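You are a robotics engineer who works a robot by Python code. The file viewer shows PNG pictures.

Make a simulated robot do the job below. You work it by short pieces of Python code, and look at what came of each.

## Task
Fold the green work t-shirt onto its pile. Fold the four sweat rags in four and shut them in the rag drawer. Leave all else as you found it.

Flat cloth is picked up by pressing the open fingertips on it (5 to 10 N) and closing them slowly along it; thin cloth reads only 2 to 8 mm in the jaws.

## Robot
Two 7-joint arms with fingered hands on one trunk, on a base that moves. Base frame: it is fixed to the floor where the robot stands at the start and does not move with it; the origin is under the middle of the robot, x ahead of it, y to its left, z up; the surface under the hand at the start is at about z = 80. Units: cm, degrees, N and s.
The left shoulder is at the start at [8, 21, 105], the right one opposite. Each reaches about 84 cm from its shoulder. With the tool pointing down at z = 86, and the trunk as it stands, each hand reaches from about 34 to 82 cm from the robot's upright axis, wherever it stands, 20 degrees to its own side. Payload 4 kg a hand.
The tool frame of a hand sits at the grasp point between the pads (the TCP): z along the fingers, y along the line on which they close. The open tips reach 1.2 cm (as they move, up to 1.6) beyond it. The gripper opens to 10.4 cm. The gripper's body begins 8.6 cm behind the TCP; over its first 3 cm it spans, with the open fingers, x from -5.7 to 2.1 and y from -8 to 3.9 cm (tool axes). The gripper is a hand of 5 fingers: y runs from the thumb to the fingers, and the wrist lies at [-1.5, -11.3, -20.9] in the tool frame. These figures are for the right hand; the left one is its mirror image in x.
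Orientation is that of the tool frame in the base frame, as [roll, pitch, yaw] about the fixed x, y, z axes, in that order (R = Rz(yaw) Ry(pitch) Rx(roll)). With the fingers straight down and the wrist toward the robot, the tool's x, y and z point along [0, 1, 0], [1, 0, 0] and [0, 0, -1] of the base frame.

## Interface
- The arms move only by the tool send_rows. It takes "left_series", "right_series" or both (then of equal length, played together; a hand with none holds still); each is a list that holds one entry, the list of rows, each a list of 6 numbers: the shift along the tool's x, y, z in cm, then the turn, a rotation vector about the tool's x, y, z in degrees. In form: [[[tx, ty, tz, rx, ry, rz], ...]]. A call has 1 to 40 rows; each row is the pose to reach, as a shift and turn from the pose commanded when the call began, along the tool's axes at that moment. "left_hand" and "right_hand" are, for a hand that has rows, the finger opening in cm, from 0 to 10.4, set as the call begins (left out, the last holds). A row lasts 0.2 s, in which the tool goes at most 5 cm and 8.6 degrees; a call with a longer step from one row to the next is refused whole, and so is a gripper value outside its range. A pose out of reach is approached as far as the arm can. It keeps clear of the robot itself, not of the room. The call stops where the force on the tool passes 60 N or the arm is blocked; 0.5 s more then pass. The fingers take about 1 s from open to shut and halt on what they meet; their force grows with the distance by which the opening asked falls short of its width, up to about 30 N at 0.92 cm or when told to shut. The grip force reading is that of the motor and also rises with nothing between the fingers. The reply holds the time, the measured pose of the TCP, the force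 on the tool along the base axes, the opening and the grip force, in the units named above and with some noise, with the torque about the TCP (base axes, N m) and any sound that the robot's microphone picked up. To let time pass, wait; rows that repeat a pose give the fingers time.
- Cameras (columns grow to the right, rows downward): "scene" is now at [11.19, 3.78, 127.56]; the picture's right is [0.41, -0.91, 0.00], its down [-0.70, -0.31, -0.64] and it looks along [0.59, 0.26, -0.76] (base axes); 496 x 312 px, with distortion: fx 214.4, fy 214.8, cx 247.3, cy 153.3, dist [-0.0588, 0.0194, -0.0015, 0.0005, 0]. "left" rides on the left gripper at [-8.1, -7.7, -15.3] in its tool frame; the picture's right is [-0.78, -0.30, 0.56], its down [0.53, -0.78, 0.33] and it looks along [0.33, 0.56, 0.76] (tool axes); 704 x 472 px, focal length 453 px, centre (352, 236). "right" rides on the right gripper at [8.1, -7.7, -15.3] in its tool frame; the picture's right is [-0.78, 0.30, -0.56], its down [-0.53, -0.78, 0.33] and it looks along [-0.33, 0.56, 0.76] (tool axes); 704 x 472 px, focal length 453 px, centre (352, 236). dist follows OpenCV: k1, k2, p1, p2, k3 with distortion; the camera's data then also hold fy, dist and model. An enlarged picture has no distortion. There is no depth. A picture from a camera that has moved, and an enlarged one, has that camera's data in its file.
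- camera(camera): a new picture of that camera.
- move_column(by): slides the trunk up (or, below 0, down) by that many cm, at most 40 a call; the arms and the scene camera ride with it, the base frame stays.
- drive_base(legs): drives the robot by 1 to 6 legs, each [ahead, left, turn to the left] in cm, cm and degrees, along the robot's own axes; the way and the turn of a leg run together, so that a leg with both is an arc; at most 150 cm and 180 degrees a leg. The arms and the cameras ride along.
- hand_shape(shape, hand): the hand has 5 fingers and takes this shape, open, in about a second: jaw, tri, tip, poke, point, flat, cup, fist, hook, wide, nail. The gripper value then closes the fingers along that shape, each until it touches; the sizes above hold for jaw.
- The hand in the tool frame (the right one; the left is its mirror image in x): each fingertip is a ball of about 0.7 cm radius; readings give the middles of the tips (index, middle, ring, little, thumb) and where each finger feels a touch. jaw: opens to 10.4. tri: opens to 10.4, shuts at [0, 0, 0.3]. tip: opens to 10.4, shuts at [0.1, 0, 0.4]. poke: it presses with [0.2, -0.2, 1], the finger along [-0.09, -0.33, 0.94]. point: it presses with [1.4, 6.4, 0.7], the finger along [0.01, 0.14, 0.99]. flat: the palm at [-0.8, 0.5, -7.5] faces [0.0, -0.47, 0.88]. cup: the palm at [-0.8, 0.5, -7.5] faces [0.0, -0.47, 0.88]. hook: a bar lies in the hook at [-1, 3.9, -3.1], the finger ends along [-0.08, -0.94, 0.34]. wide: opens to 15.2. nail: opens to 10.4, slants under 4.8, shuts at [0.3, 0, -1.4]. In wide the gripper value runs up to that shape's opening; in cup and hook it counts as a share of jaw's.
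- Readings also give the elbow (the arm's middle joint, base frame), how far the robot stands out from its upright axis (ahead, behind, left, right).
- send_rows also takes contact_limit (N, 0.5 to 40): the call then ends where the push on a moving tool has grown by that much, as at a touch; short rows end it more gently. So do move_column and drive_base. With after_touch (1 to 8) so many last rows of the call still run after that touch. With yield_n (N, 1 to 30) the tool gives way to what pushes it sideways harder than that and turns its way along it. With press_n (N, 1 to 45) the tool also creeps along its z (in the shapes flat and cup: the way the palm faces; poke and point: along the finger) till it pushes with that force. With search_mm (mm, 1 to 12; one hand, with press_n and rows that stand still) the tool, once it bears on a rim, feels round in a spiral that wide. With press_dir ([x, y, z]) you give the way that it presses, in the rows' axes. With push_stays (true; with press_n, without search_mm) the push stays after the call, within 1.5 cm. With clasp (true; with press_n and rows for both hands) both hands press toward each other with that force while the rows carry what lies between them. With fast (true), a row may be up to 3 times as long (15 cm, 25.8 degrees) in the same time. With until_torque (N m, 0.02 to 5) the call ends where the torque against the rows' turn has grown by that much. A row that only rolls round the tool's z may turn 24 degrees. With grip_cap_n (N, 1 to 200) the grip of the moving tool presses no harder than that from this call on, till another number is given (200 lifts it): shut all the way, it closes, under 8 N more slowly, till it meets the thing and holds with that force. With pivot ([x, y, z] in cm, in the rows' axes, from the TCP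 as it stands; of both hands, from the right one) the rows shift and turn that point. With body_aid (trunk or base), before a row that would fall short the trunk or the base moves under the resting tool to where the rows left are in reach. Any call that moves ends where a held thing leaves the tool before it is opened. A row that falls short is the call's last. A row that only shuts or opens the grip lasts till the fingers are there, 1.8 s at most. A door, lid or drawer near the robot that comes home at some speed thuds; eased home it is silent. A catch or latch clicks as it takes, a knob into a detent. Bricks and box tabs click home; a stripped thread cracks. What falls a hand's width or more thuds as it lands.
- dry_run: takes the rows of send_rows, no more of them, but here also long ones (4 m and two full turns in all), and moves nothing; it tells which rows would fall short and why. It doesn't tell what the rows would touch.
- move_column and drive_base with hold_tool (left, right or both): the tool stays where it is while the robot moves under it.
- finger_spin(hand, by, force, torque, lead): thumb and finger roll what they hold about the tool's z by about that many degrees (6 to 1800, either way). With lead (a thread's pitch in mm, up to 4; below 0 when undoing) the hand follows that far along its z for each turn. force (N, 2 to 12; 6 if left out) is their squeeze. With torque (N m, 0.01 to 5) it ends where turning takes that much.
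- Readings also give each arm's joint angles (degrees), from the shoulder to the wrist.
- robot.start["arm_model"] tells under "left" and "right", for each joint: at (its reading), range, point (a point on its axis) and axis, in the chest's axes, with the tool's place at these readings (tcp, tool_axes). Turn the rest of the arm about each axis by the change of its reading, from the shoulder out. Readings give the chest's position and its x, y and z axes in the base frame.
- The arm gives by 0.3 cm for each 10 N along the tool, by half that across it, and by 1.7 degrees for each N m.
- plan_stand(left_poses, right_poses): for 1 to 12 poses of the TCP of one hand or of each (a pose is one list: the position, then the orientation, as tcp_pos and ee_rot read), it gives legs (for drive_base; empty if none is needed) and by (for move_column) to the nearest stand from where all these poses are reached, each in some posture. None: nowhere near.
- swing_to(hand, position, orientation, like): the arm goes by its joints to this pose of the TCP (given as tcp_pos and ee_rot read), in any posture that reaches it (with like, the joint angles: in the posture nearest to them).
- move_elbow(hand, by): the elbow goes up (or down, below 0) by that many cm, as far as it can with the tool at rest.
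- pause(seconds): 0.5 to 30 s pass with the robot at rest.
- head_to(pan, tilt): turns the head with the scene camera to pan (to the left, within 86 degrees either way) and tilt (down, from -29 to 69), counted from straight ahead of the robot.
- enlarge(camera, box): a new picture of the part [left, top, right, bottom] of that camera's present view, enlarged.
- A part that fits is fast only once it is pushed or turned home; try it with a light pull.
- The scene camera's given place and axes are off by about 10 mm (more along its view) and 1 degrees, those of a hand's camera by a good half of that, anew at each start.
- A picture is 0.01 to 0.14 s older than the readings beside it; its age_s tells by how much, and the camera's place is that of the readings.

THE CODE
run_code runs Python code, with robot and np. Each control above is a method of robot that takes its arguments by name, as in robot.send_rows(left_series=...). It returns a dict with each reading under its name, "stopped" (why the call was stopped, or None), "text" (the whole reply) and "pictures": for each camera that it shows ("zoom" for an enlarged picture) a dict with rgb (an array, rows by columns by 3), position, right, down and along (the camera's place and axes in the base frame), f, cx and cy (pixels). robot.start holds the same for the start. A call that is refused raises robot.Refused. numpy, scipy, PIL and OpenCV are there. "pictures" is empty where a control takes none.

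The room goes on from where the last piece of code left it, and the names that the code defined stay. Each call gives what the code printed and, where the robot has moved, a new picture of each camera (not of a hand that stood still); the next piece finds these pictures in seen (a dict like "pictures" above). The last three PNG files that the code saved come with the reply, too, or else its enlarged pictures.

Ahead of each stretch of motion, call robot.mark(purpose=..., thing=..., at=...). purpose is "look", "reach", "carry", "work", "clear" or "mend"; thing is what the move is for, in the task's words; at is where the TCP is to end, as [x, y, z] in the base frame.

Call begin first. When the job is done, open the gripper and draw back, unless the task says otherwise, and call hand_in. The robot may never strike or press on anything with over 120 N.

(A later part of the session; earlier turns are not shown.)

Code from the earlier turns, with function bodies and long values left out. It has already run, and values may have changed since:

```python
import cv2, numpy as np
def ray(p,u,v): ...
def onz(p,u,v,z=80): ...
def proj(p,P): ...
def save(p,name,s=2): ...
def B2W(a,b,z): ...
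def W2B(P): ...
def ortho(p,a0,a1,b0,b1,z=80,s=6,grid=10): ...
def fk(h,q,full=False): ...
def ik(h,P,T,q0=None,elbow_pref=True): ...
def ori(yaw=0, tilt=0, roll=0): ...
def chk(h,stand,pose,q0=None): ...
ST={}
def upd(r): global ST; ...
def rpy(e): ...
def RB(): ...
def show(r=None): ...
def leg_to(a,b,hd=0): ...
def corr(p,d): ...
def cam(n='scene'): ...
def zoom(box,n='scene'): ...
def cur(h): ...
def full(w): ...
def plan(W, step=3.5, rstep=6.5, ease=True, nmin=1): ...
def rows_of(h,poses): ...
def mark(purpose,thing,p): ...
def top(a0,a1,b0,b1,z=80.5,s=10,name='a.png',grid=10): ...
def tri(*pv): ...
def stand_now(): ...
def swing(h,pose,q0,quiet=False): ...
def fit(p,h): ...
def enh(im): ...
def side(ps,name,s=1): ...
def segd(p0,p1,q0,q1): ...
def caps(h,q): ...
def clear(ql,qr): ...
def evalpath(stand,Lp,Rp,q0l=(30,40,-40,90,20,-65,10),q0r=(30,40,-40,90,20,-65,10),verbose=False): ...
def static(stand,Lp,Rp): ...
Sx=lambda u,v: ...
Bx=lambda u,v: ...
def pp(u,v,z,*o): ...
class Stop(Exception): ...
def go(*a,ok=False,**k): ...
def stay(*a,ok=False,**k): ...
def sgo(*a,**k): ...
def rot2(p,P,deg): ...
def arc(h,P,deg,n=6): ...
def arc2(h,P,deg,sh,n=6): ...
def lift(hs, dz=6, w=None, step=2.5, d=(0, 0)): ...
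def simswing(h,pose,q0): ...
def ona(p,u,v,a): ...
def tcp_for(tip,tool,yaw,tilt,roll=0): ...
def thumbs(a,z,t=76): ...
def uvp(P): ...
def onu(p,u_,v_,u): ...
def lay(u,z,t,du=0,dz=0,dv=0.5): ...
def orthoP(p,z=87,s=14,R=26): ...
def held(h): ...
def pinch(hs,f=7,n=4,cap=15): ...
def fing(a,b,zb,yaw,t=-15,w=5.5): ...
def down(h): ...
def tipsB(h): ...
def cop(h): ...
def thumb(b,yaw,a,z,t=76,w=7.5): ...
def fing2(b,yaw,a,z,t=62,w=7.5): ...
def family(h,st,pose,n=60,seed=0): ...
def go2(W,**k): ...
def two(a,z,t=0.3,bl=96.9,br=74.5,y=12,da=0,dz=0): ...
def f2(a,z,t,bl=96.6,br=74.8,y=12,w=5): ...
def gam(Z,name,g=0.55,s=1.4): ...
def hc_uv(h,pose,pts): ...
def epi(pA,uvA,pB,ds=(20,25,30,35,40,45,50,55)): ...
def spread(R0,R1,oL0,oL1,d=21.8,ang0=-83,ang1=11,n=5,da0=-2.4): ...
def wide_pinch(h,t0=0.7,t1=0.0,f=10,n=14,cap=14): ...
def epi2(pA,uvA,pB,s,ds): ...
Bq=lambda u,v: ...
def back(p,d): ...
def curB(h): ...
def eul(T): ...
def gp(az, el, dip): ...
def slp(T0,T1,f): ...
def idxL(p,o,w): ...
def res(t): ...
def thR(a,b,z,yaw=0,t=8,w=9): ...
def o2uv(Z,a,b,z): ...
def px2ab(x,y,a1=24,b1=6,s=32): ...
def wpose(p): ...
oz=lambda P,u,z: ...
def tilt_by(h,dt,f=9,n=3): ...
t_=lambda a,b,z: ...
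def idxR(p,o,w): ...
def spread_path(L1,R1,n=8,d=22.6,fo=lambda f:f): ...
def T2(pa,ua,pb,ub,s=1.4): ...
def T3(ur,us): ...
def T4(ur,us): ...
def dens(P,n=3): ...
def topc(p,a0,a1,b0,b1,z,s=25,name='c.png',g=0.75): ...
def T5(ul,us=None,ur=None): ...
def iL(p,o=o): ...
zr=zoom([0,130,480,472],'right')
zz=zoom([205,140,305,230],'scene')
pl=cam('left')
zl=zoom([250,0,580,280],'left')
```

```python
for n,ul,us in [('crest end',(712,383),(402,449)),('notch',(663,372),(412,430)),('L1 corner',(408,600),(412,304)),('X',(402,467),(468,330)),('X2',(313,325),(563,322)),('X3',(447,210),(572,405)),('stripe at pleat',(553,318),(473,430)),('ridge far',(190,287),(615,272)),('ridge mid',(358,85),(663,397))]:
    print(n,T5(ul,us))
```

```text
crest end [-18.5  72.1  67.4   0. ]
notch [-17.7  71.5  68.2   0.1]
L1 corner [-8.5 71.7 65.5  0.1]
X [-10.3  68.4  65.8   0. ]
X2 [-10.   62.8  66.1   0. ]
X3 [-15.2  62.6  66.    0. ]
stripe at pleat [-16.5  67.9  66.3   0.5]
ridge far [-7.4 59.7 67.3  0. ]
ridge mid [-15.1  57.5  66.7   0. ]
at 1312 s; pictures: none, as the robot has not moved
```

```python
mark('mend','red sweat rag',iL((-19.9,70.3,66.9))[:3])
sgo(left=[iL((-13.5,71,70.5)),iL((-15.0,70.3,67.5))],step=2.0,quiet=True)
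go(left=[iL((-18,70.3,67.45)),iL((-19.9,70.3,66.85))],step=0.7,contact_limit=4)
print(tipsB('left')[0])
mark('clear','red sweat rag',(-10,78,77))
go(left=[iL((-19.8,70.4,69.5)),iL((-16,72.5,73)),(-10,78,77,-86,-10,0)],step=2.0,quiet=True)
zz=zoom([205,140,305,230],'scene'); gam(zz,'b.png',g=0.65,s=2.0)
pl=cam('left');topc(pl,-26,-2,50,78,66.2,name='c.png')
zl=zoom([250,0,580,280],'left'); gam(zl,'a.png',g=0.8)
```

```text
t 1316.5 stop None | base [-64.46  70.04] hd 0.1 chest z 119.74
  left [-19.39  72.36  67.69] F [0.39 0.5  0.7 ] w 3.09 g 0.0 q [-44.  29.  46.  61.   5. -81. -89.] el [-48.  81.  93.]
  right [-12.19  52.91  81.96] F [ 0.38 -0.13 -0.1 ] w 2.21 g 0.0 q [  11.   34.  -38.   80.   -7. -105.   80.] el [-42.  45.  94.]
  >> left joints allow a turn about the tool's z of: [60.0, -180.0]
[-20.   70.3  66.9]
at 1319 s; pictures: scene, left, b.png, c.png, a.png
```

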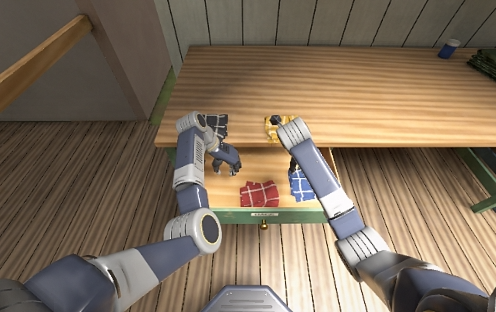

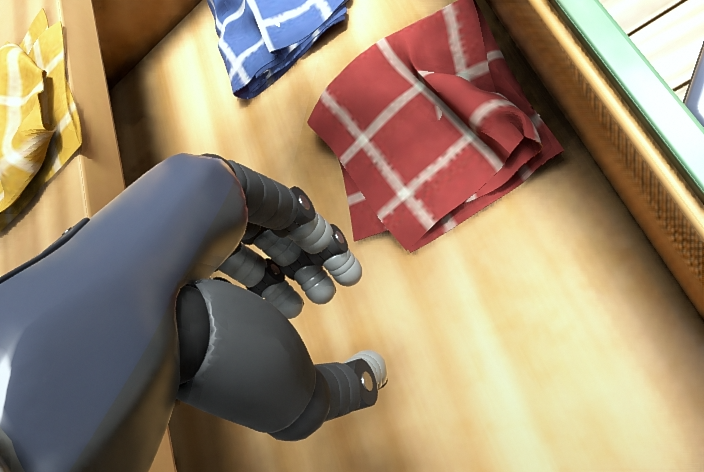

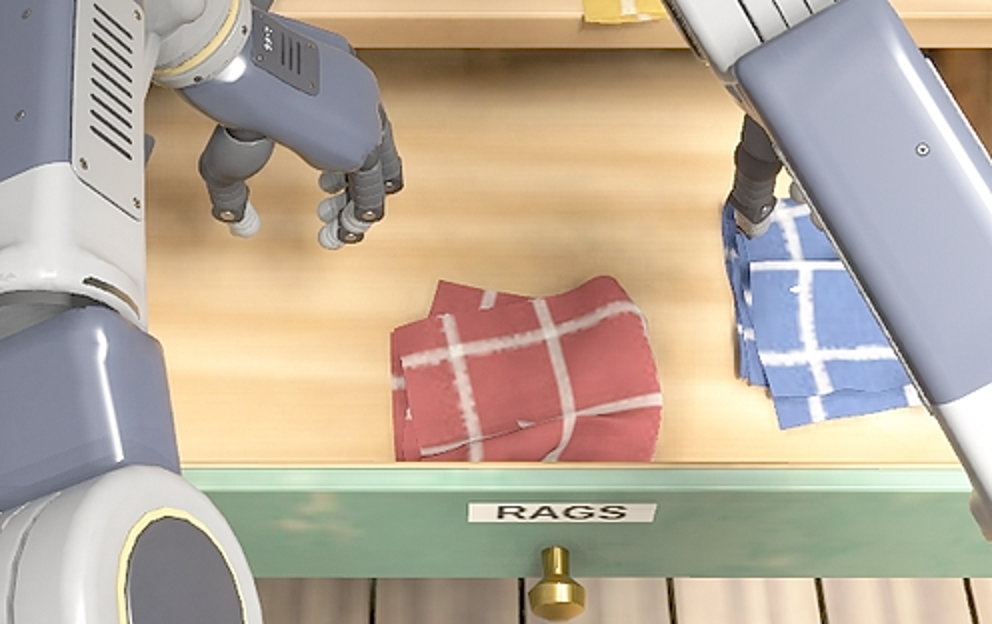

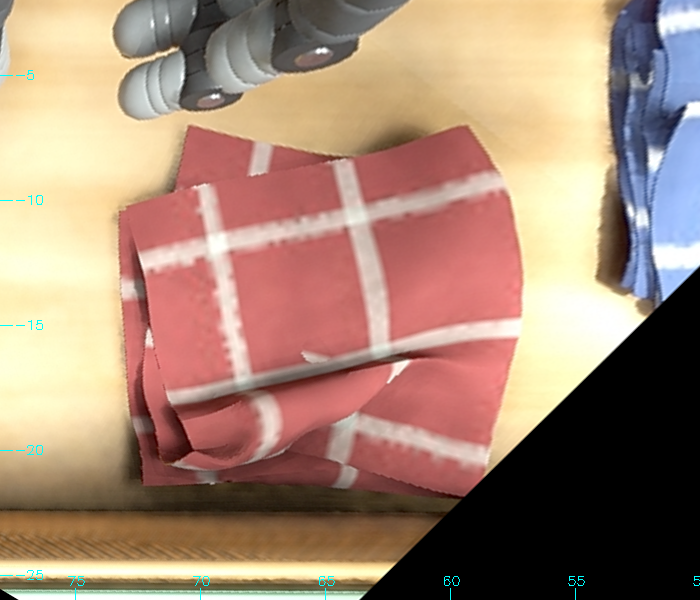

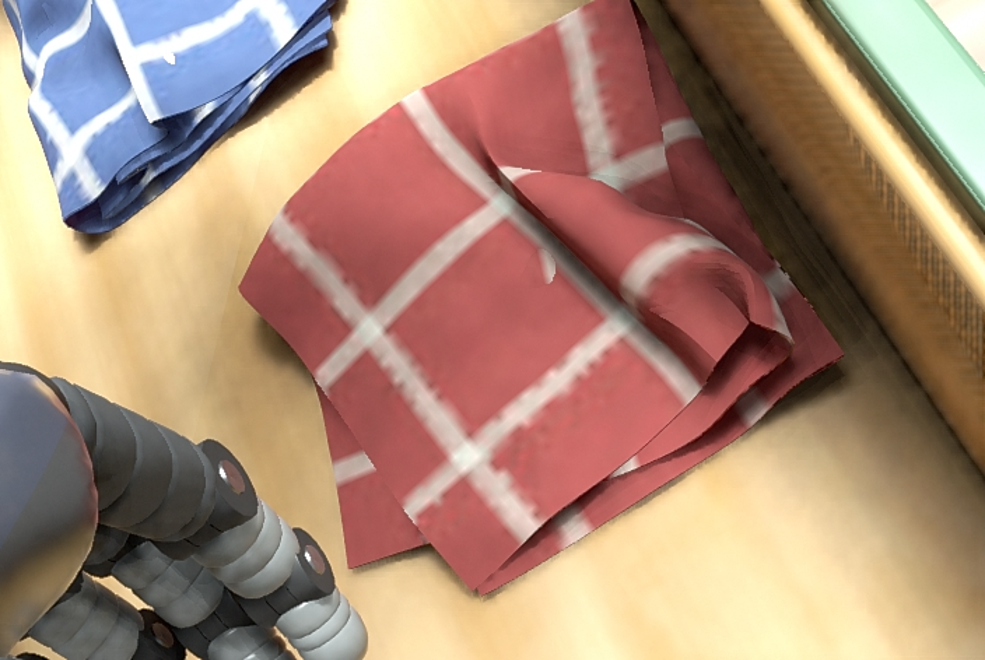

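```python
zb=zoom([183,105,237,148],'scene'); gam(zb,'a.png',g=0.6,s=2.0)
zy=zoom([0,0,200,240],'left'); gam(zy,'b.png',g=0.9)
topc(zb,-2,22,73,99,80.6,name='c.png',g=0.6)
```

```text
at 1319 s; pictures: a.png, b.png, c.png
```

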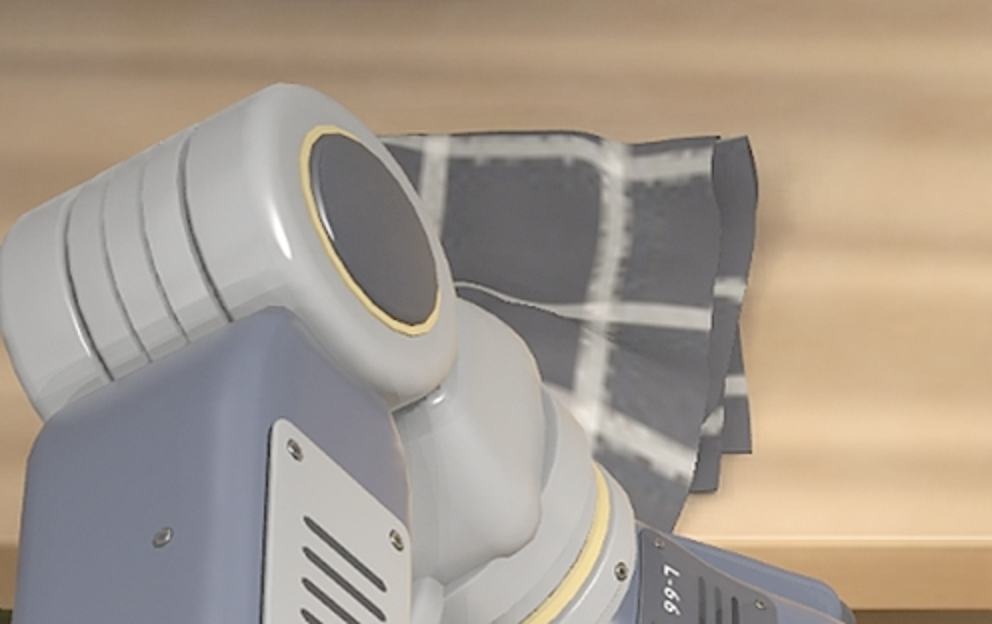

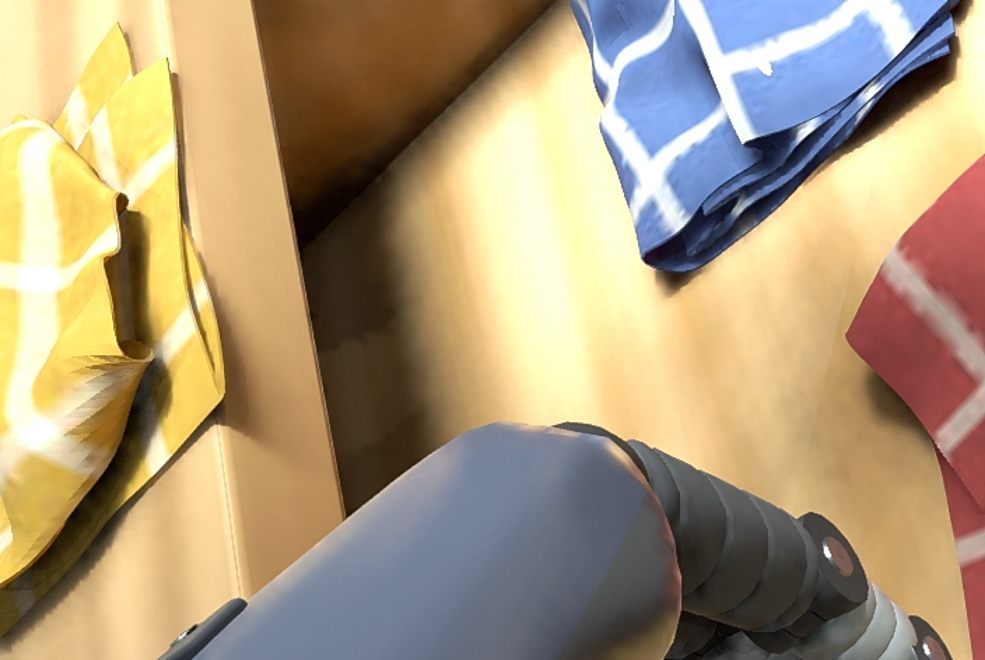

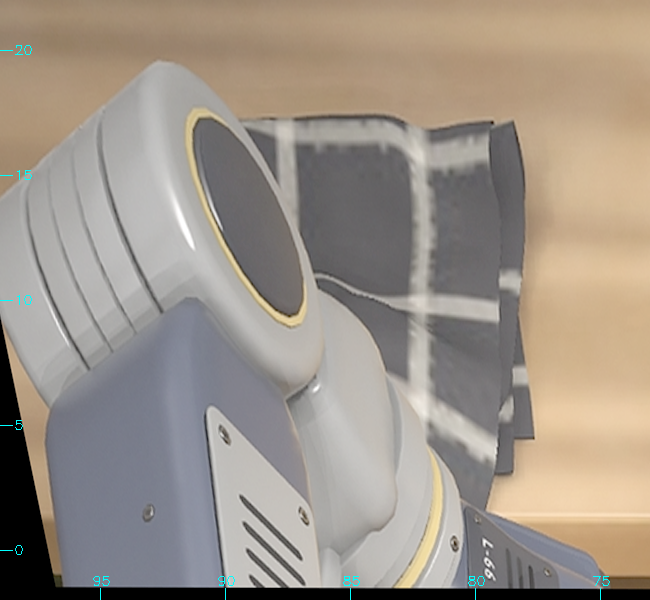

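```python
mark('reach','yellow sweat rag',(-2,48,90))
sgo(left=[(-10,82,85,-62,-2,0),(-7,89,94,-28,8,0),(-4,93,97,-5,14,0)],right=[(-9,51,88,-40,0,0),(-5,49,94,-15,8,0),(-2,48,97,2,12,0)],lh=7,rh=7,step=3,rstep=6.5,quiet=True)
upd(robot.move_column(by=-7.5));print(stand_now(),curB('left'),curB('right'),ST['left_elbow'],ST['left_joint angles'])
zb=zoom([175,90,320,150],'scene')
topc(zb,-3,22,44,98,80.6,name='c.png',g=0.7,s=20)
pl=cam('left');pr=cam('right')
topc(pl,-3,22,73,99,80.6,name='a.png',g=0.6);topc(pr,-3,22,43,69,80.6,name='b.png',g=1.0)
```

```text
(np.float64(-64.41423752702603), np.float64(70.24694675564842), np.float64(0.05000000000000071), np.float64(112.18)) [-4.08 92.86 89.42 -4.95 14.3   0.1 ] [-1.8  48.01 89.65  1.95 12.2   0.1 ] [-27.24, 72.4, 92.31] [-33.4, 50.2, 60.0, 96.4, -13.0, -78.5, -41.3]
at 1325 s; pictures: scene, right, left, c.png, a.png, b.png
```

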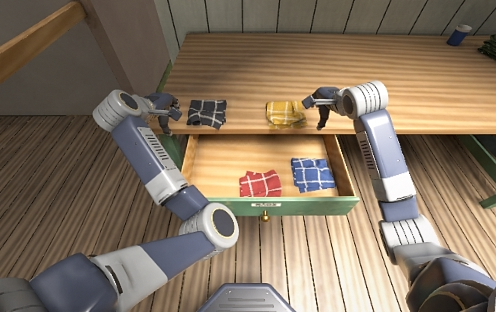

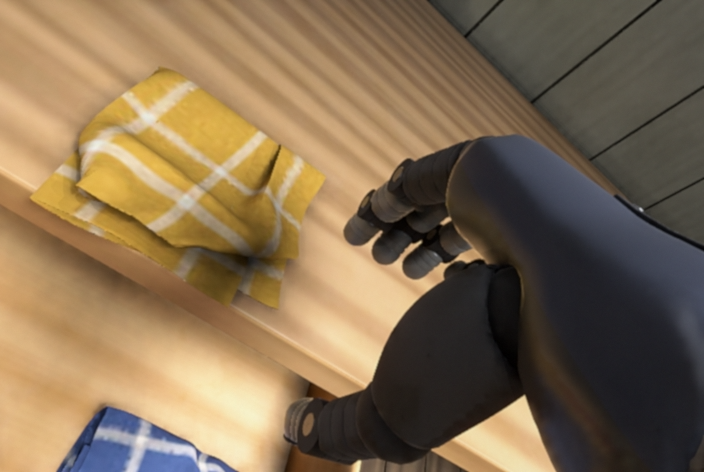

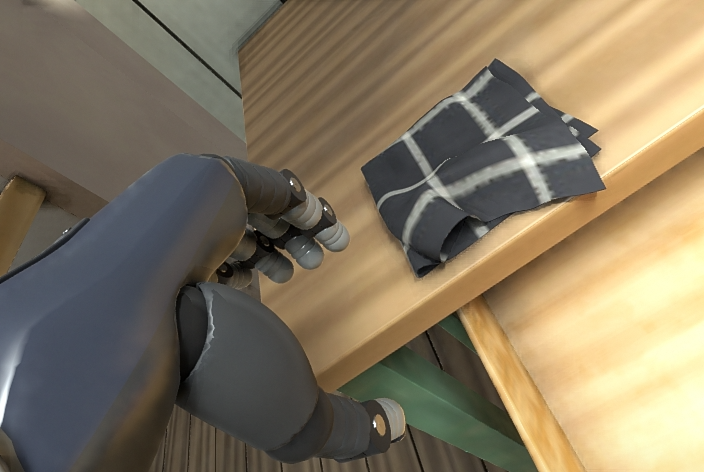

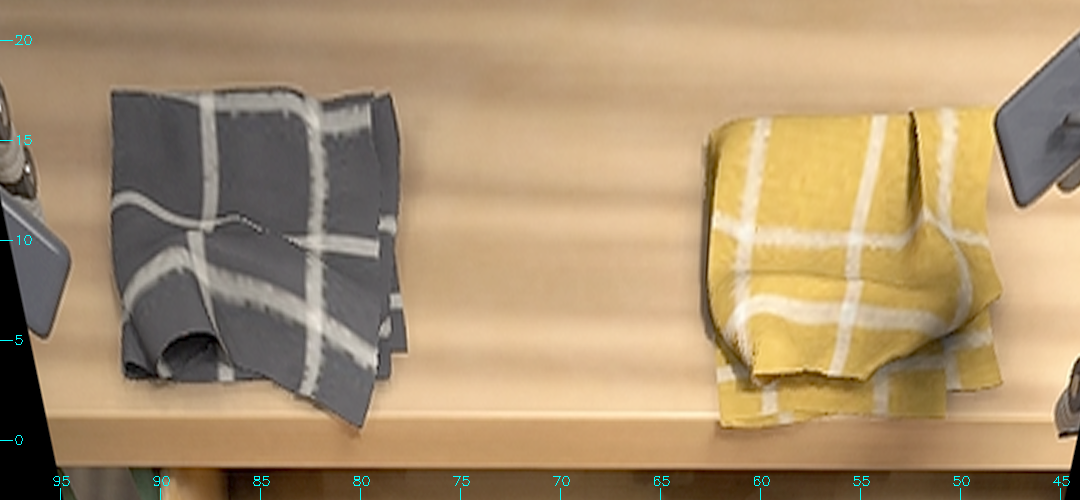

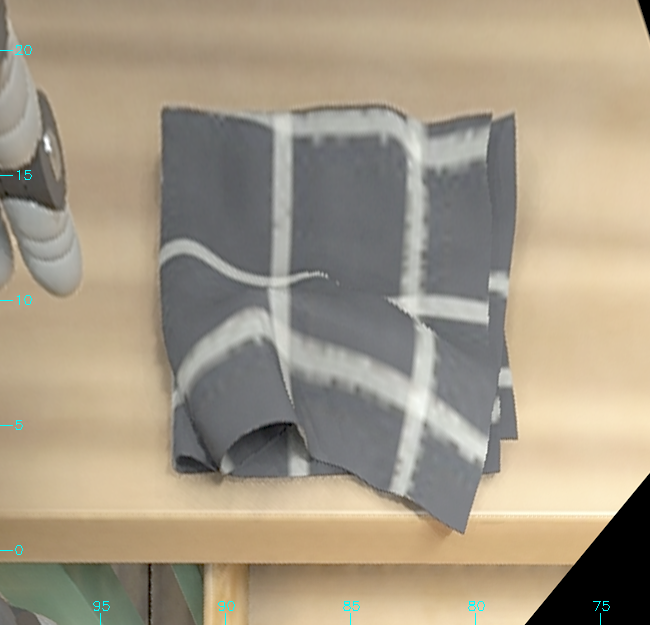

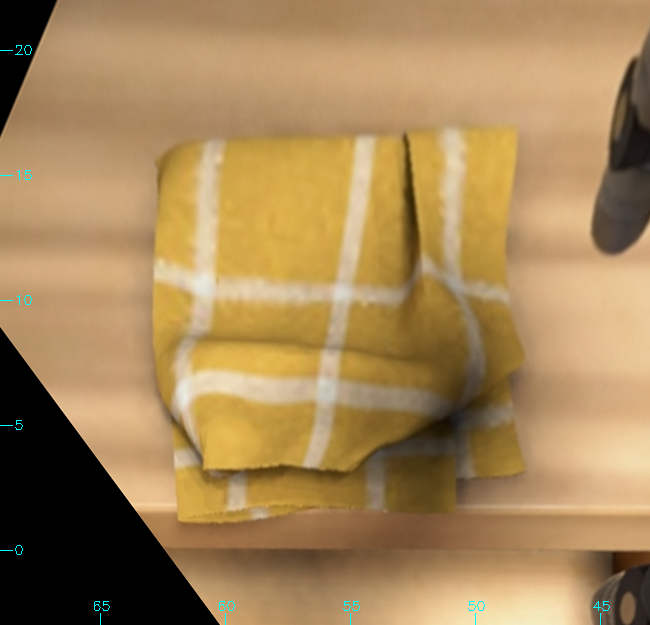

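```python
zr=zoom([15,50,345,320],'right'); gam(zr,'a.png',g=0.9,s=1.5)
zy=zoom([260,94,312,134],'scene'); gam(zy,'b.png',g=0.9,s=2.0)
zl=zoom([345,45,625,290],'left'); gam(zl,'c.png',g=0.6,s=1.5)
```

```text
at 1325 s; pictures: a.png, b.png, c.png
```

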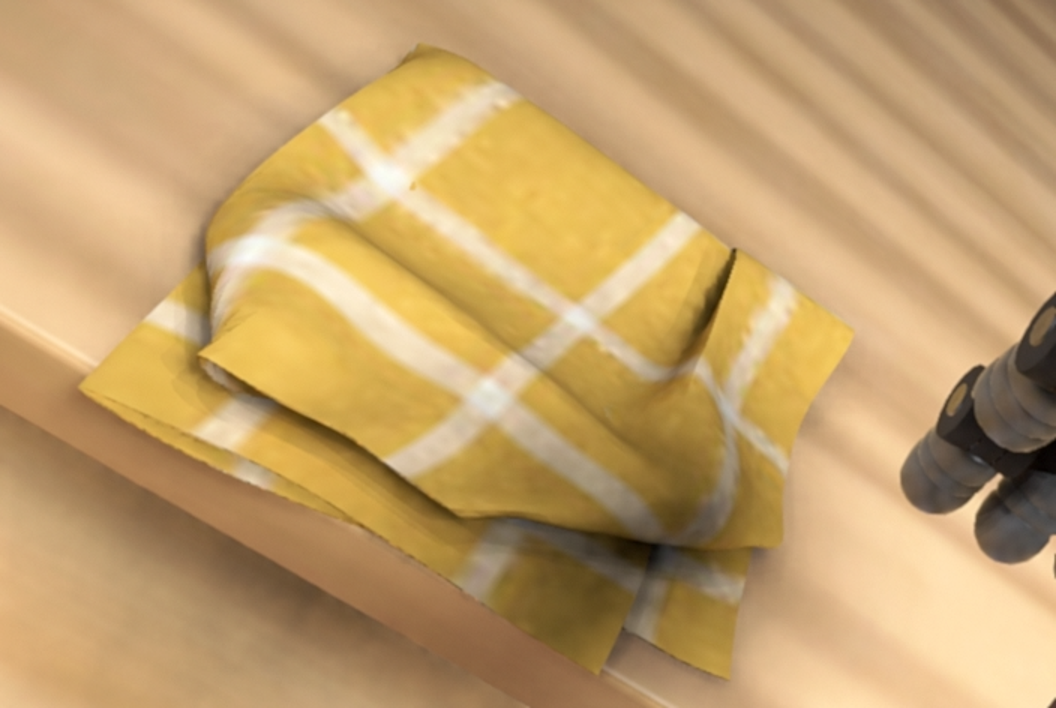

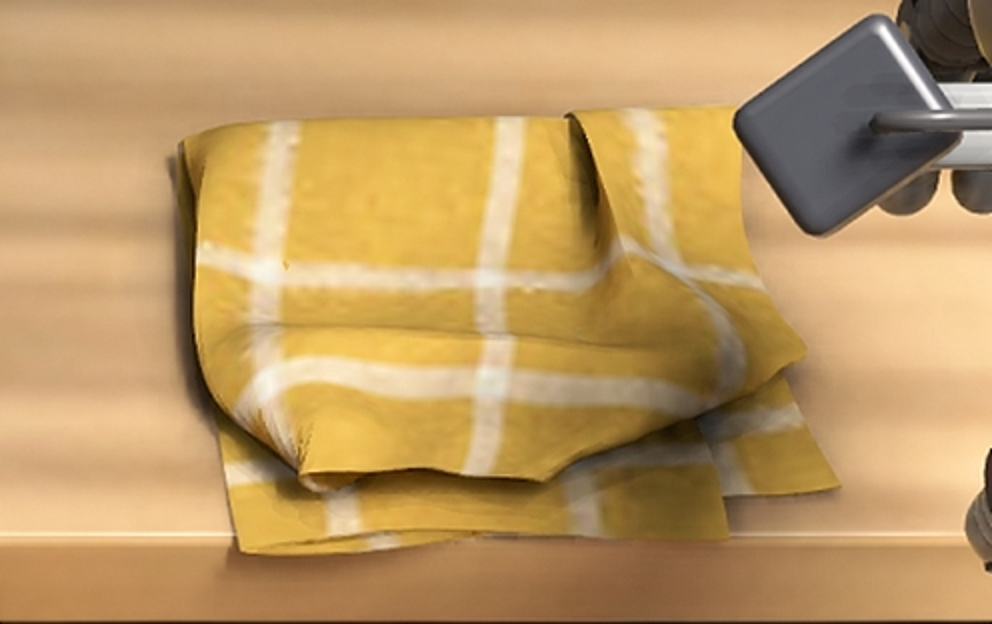

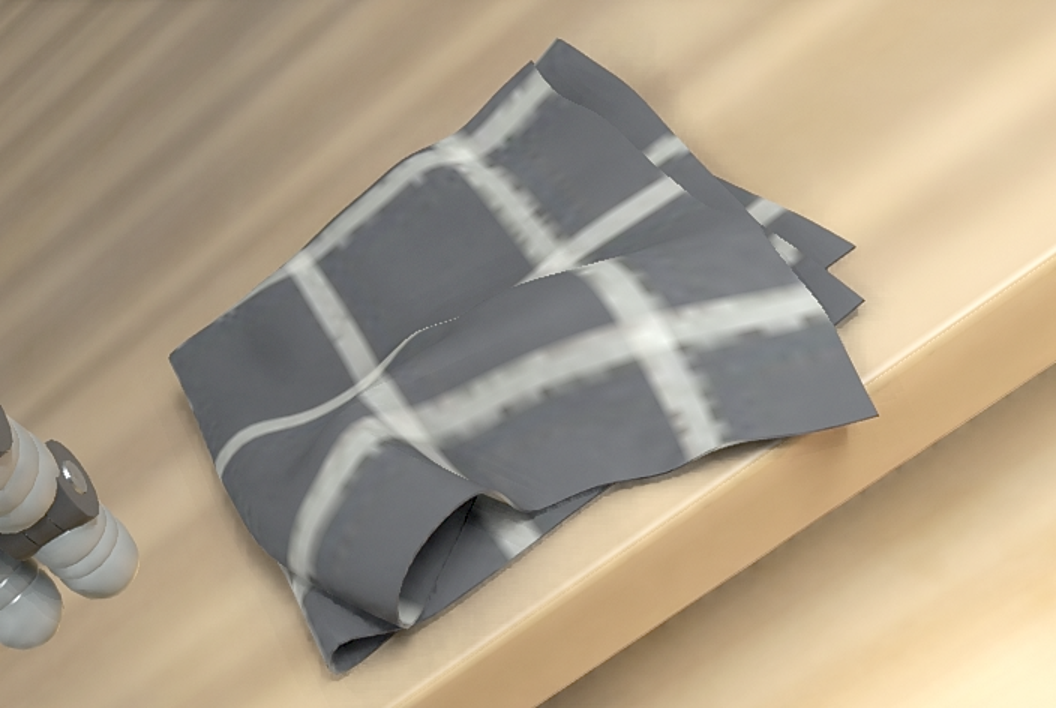

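```python
def T6(ur,us): return np.round(tri((zr,(ur[0]/1.5,ur[1]/1.5)),(zy,(us[0]/2,us[1]/2))),1)
for n,ur,us in [('top corner',(782,545),(806,357)),('hump X',(487,400),(490,383)),('hump L',(245,250),(270,378)),('edge kink',(460,516),(545,481)),('top fold end',(199,354),(300,473)),('X1',(390,178),(266,270)),('X2',(577,318),(490,280)),('X3',(728,410),(672,268)),('hump R',(690,540),(715,405)),('L3 corner',(600,673),(728,539)),('L4 corner',(729,678),(841,488)),('bot fold end',(80,387),(240,551)),('far L',(419,44),(180,145)),('far pleat',(735,250),(568,115)),('edge stripe',(400,472),(477,474))]:
    print(n,T6(ur,us))
```

```text
top corner [ 9.5 47.1 78.5  0.1]
hump X [ 5.5 55.8 81.4  0.1]
hump L [ 4.5 61.2 82.5  0. ]
edge kink [ 2.8 54.9 80.9  0.1]
top fold end [ 2.5 60.6 81.5  0.1]
X1 [10.2 60.7 80.8  0.1]
X2 [ 9.8 55.3 80.9  0.1]
X3 [10.3 50.8 80.8  0.1]
hump R [ 7.9 49.6 78.4  0. ]
L3 corner [ 2.2 50.4 79.4  0.1]
L4 corner [ 4.2 47.3 79.1  0.1]
bot fold end [ 1.4 61.9 80.   0.1]
far L [14.8 62.5 81.   0.1]
far pleat [14.5 52.9 82.1  0.1]
edge stripe [ 3.  56.4 80.9  0.1]
at 1325 s; pictures: none, as the robot has not moved
```

```python
ql=ST['left_joint angles'];qr=ST['right_joint angles']
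st=(-56.4,70.2,0,112.2)
print(evalpath(st,None,[(6,48,89.6,2,12,0),(6.2,51,84.5,33,0,0),(6.2,51,81.5,33,0,0),(6.8,51.4,85,33,-20,0),(6,51,84.5,33,-35,0),(5.3,50.2,82,33,-35,0)],ql,qr,verbose=True))
print(evalpath(st,None,[(8.5,56,88,0,0,0),(-3,65,88,0,5,0),(-8,80,85,0,3,0),(-9,83,68,0,0,0)],ql,qr))
print(evalpath(st,None,[(8.5,56,88,0,0,0),(-3,50,88,0,5,0),(-8,46,85,0,3,0),(-8,45.6,69,0,0,0)],ql,qr))
print(evalpath(st,[(4,93,89.4,-5,14,0),(10,85,81,0,0,0),(10,85,88,0,0,0),(-9,84,86,0,3,0),(-9,84,68,0,0,0)],None,ql,qr,verbose=True))
```

```text
right [ 6.  48.  89.6  2.  12.   0. ] [ 33.  46. -42.  90.  21. -75.  15.] e 0.0 el [-32.  37.  90.]
right [ 6.2 51.  84.5 33.   0.   0. ] [ 29.  53. -40.  70.  46. -77. -20.] e 0.0 el [-29.  37.  93.]
right [ 6.2 51.  81.5 33.   0.   0. ] [ 29.  50. -41.  68.  45. -73. -22.] e 0.0 el [-30.  37.  92.]
right [  6.8  51.4  85.   33.  -20.    0. ] [ 17.  68. -42.  47.  46. -88. -18.] e 0.0 el [-23.  40. 100.]
right [  6.   51.   84.5  33.  -35.    0. ] [  6.  77. -45.  24.  44. -93. -22.] e 0.0 el [-20.  44. 104.]
right [  5.3  50.2  82.   33.  -35.    0. ] [  8.  74. -46.  27.  44. -92. -22.] e 0.0 el [-21.  44. 102.]
[ 0.  21.9 99.   6.2]
[ 0.  16.7 99.   6.2]
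[ 0.  24.2 99.   6.2]
left [ 4.  93.  89.4 -5.  14.   0. ] [-33.  50.  60.  95. -13. -79. -41.] e 0.0 el [-31.  77.  92.]
left [10. 85. 81.  0.  0.  0.] [-32.  56.  54.  65. -32. -66. -18.] e 0.0 el [-29.  77.  94.]
left [10. 85. 88.  0.  0.  0.] [-31.  63.  51.  68. -36. -75. -18.] e 0.0 el [-27.  76.  97.]
left [-9. 84. 86.  0.  3.  0.] [-62.  34.  62. 116. -25. -89. -17.] e 0.0 el [-42.  76.  87.]
left [-9. 84. 68.  0.  0.  0.] [-71.   6.  65.  96.  -9. -62.   7.] e 0.0 el [-50.  88.  82.]
[ 0.  25.9 99.  -1.3]
at 1325 s; pictures: none, as the robot has not moved
```

```python
mark('mend','yellow sweat rag',(6.2,51,85))
r=upd(robot.drive_base(legs=[leg_to(-56.4,70.2,0)]));print(r['stopped'],stand_now())
sgo(right=[(6.2,50.6,85.5,33,0,0)],rh=2.6,step=2,rstep=6)
pr=cam('right');topc(pr,-3,20,43,66,80.8,name='b.png',g=1.0,s=30)
zr=zoom([60,60,460,440],'right'); gam(zr,'a.png',g=0.9,s=1.5)
zy=zoom([258,108,318,152],'scene'); gam(zy,'c.png',g=0.9,s=2.0)
```

```text
None (np.float64(-56.555218638325144), np.float64(70.39867713178566), np.float64(-0.05000000000000071), np.float64(112.13))
t 1328.5 stop None | base [-57.21  70.7 ] hd -0.1 chest z 112.13
  left [ 3.93 93.18 89.29] F [0.89 0.43 0.6 ] w 6.91 g 0.1 q [-33.  50.  60.  96. -13. -78. -41.] el [-31.  78.  92.]
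  right [ 6.29 50.59 85.51] F [0.1  0.28 0.1 ] w 2.59 g 0.0 q [ 30.  55. -42.  70.  49. -77. -20.] el [-29.  36.  94.]
  >> right joints allow a turn about the tool's z of: [140.0, -70.0]
at 1329 s; pictures: scene, right, left, b.png, a.png, c.png
```

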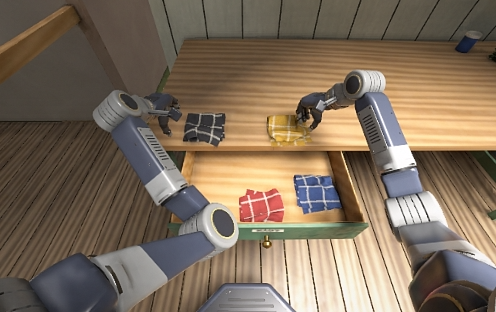

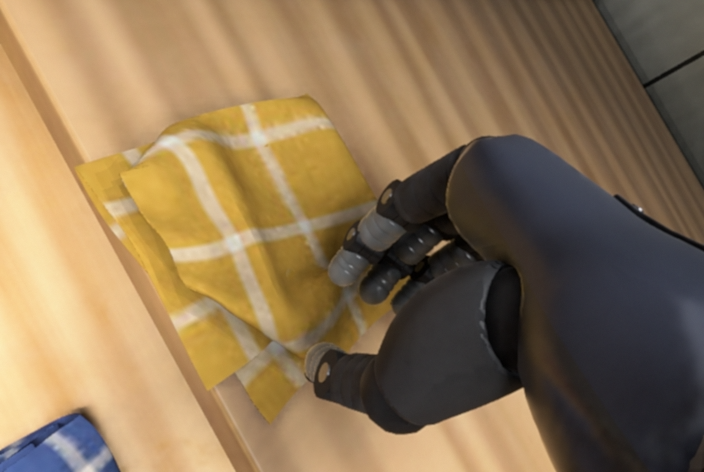

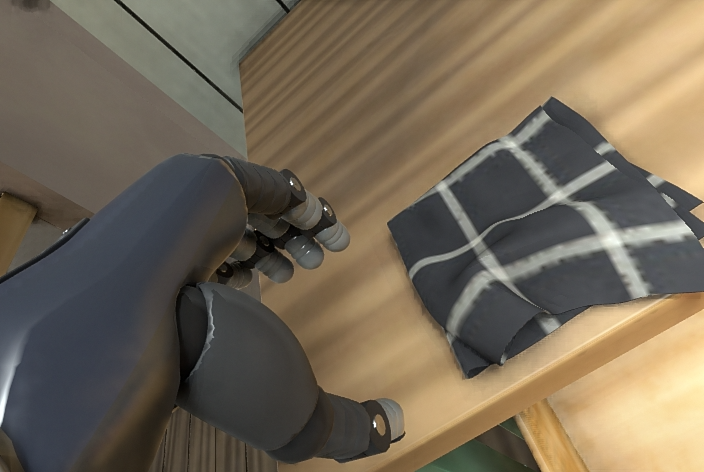

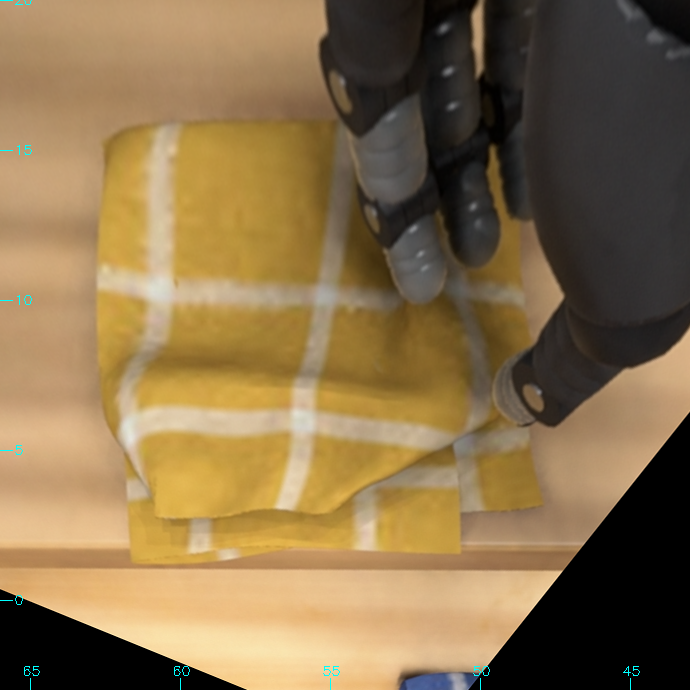

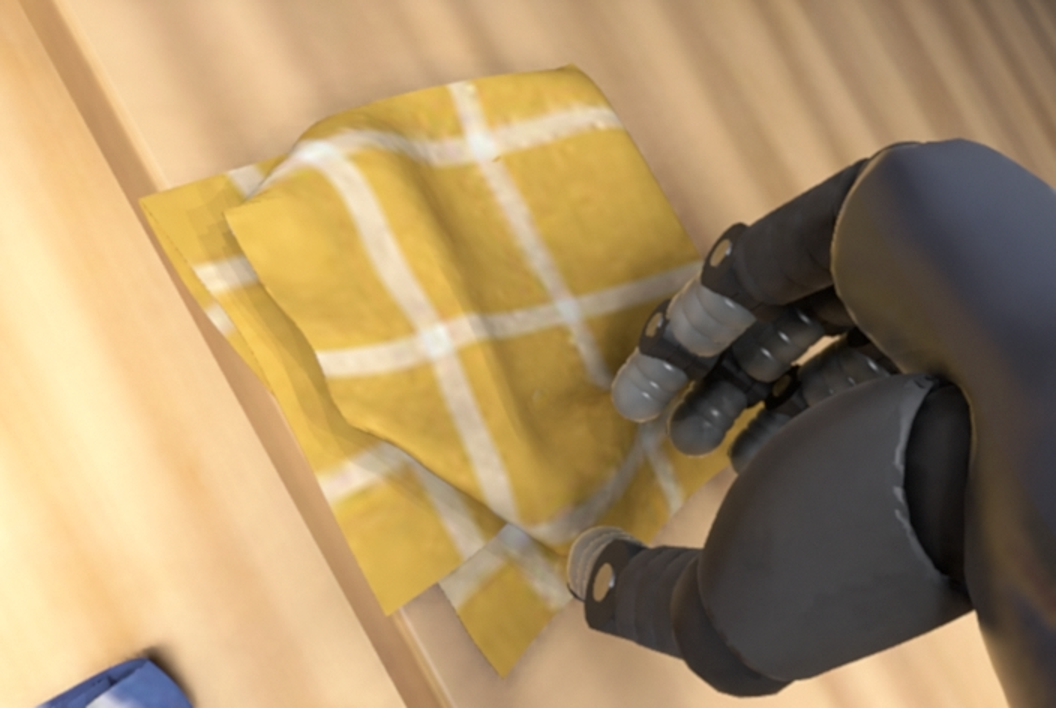

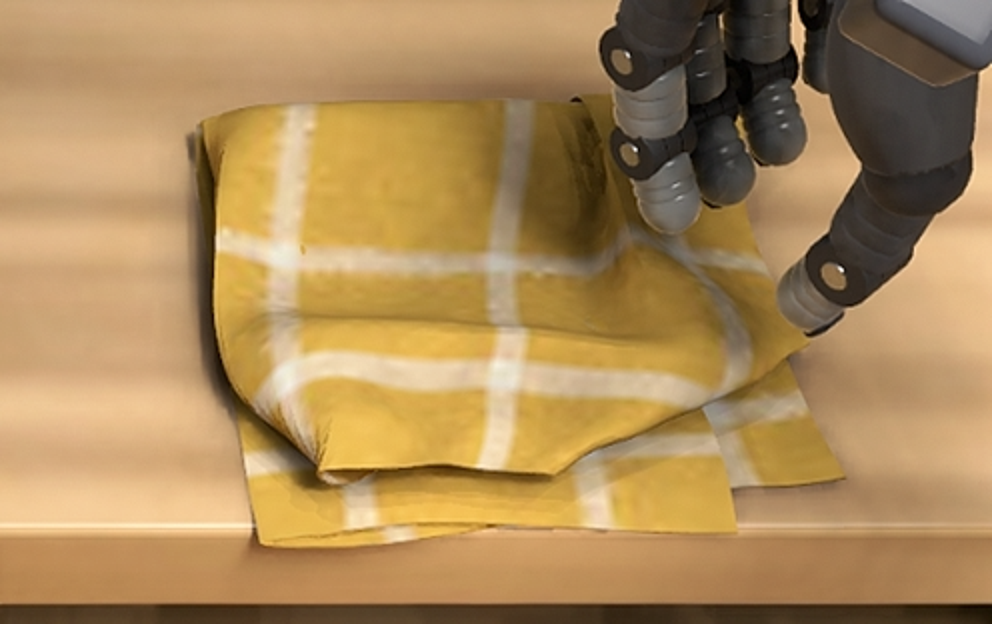

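```python
mark('mend','yellow sweat rag',(5.85,51.2,81.5))
go(right=[(5.8,51.15,83.2,33,0,0),(5.85,51.2,81.9,33,0,0)],rh=3.4,step=1.0,quiet=True)
stay(['right'],6,press_n=2)
print(cop('right'),tipsB('right'),ST['right_mean force'])
zr=zoom([130,180,460,440],'right'); gam(zr,'a.png',g=0.8,s=1.5)
zy=zoom([258,108,318,152],'scene'); gam(zy,'c.png',g=0.9,s=2.0)
```

```text
t 1331.6 stop None | base [-57.21  70.7 ] hd -0.1 chest z 112.13
  left [ 3.91 93.18 89.3 ] F [-0.32 -0.31  0.  ] w 6.91 g 0.0 q [-33.  50.  60.  96. -13. -78. -41.] el [-31.  78.  92.]
  right [ 5.97 51.29 81.42] F [0.1  0.28 3.1 ] w 3.28 g 0.0 q [ 30.  50. -43.  69.  47. -73. -22.] el [-30.  37.  92.]
  >> left_mean force: [0.14, -0.15, 0.19]
  >> right_mean force: [0.03, -0.2, 0.66]
  >> right joints allow a turn about the tool's z of: [140.0, -70.0]
(array([1.6, 1.6]), np.float64(3.1)) [[ 7.7 53.1 80.9]
 [ 8.5 51.6 80.9]
 [ 9.5 50.4 81.3]
 [10.5 49.3 82.5]
 [ 3.9 49.9 81. ]] [0.03, -0.2, 0.66]
at 1332 s; pictures: scene, right, a.png, c.png
```

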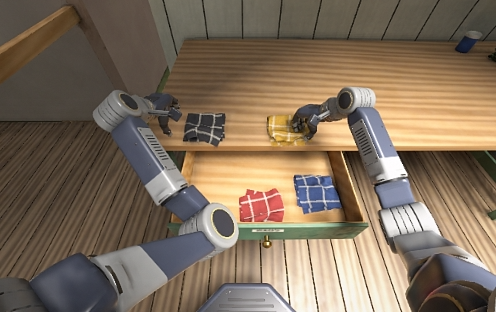

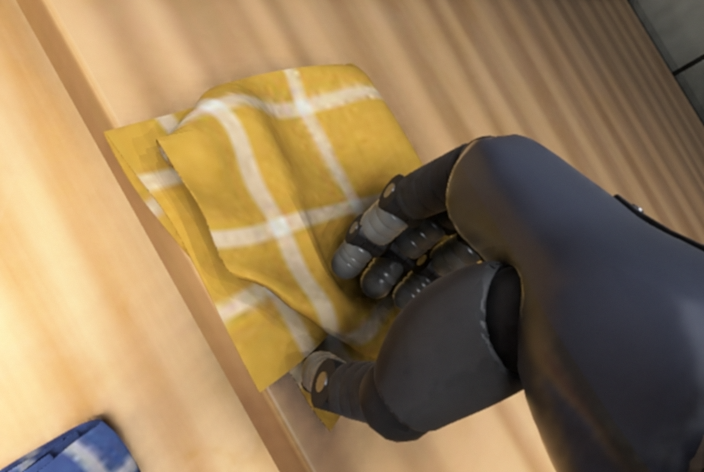

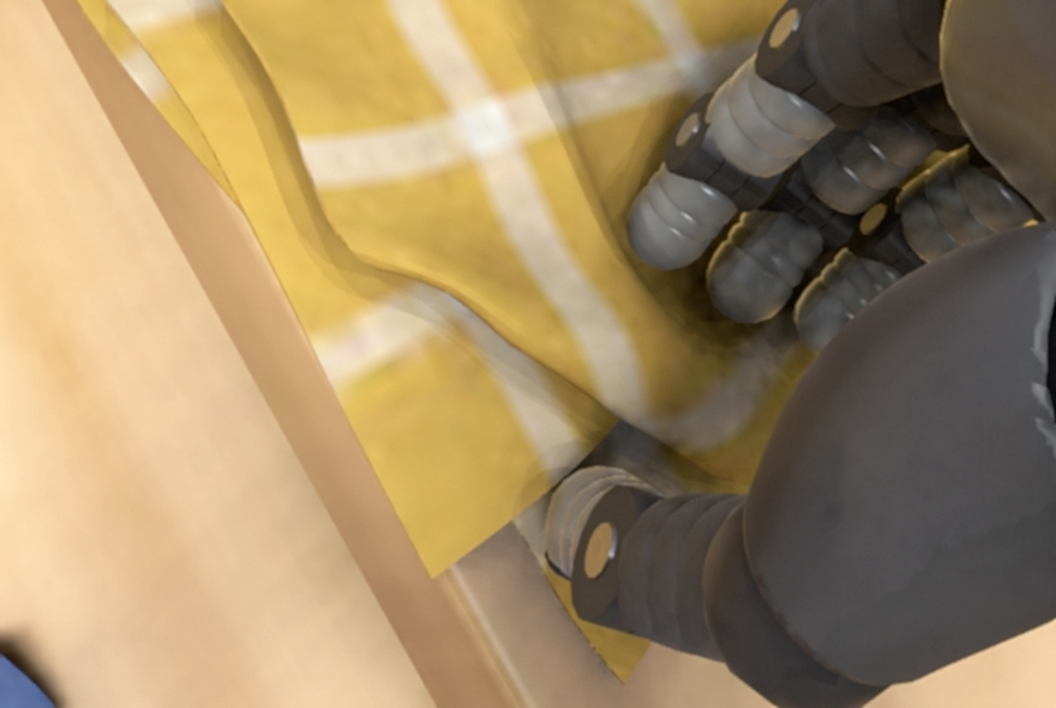

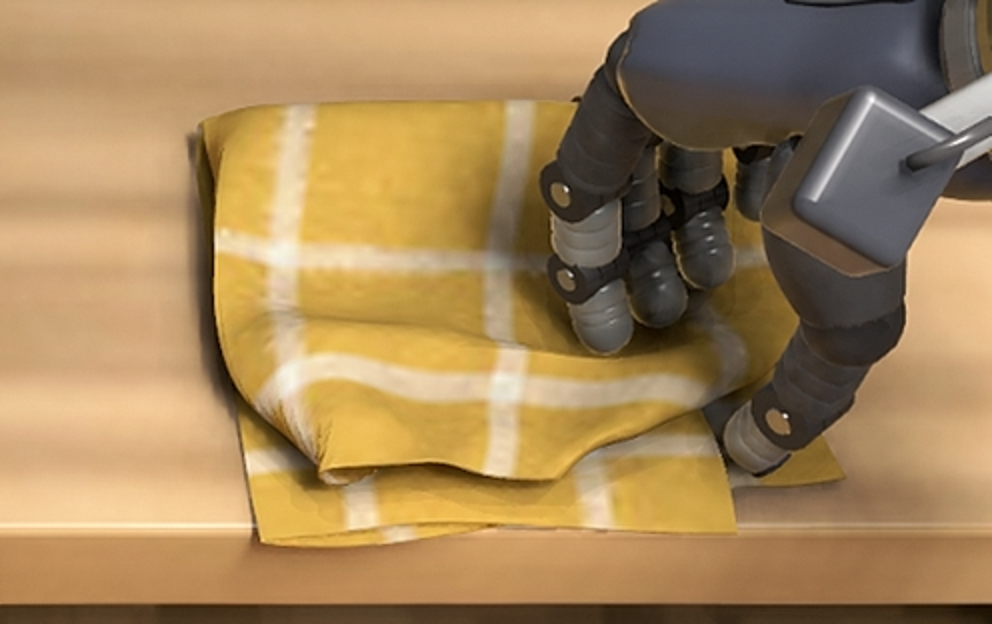

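```python
c=curB('right');yv=ori(33,0,0)[:,1]
mark('mend','yellow sweat rag',(7,52,85))
p1=c[:3]+yv*1.0+[0,0,0.1]
go(right=[(*p1,33,0,0)],rh=0,grip_cap_n=6,nmin=4,step=0.3,quiet=True,ok=True)
stay(['right'],4,w=0,grip_cap_n=6,quiet=True,ok=True)
print(held('right'),tipsB('right'))
zy=zoom([258,108,318,152],'scene'); gam(zy,'b.png',g=0.9,s=2.0)
go(right=[(p1[0],p1[1],83,33,-3,0),(p1[0]+0.2,p1[1],85,33,-14,0)],step=0.7,rstep=4,ok=True)
print(held('right'))
zr=zoom([130,180,460,440],'right'); gam(zr,'a.png',g=0.8,s=1.5)
zy=zoom([258,108,318,152],'scene'); gam(zy,'c.png',g=0.9,s=2.0)
```

```text
1.49 [[ 6.7 52.5 81.1]
 [ 7.8 51.1 81.1]
 [ 8.3 49.5 81.5]
 [ 9.4 48.3 82.7]
 [ 5.9 51.2 81.1]]
t 1335.9 stop None | base [-57.21  70.7 ] hd -0.1 chest z 112.12
  left [ 3.94 93.2  89.28] F [-0.1  -0.28  0.9 ] w 6.91 g 0.1 q [-33.  50.  60.  96. -13. -78. -41.] el [-31.  78.  92.]
  right [ 7.1  51.79 85.01] F [ 0.47 -0.17  0.2 ] w 0.0 g 6.2 q [ 20.  65. -43.  54.  47. -85. -17.] el [-24.  39.  98.]
  >> right joints allow a turn about the tool's z of: [110.0, -40.0]
1.49
at 1336 s; pictures: scene, right, b.png, a.png, c.png
```

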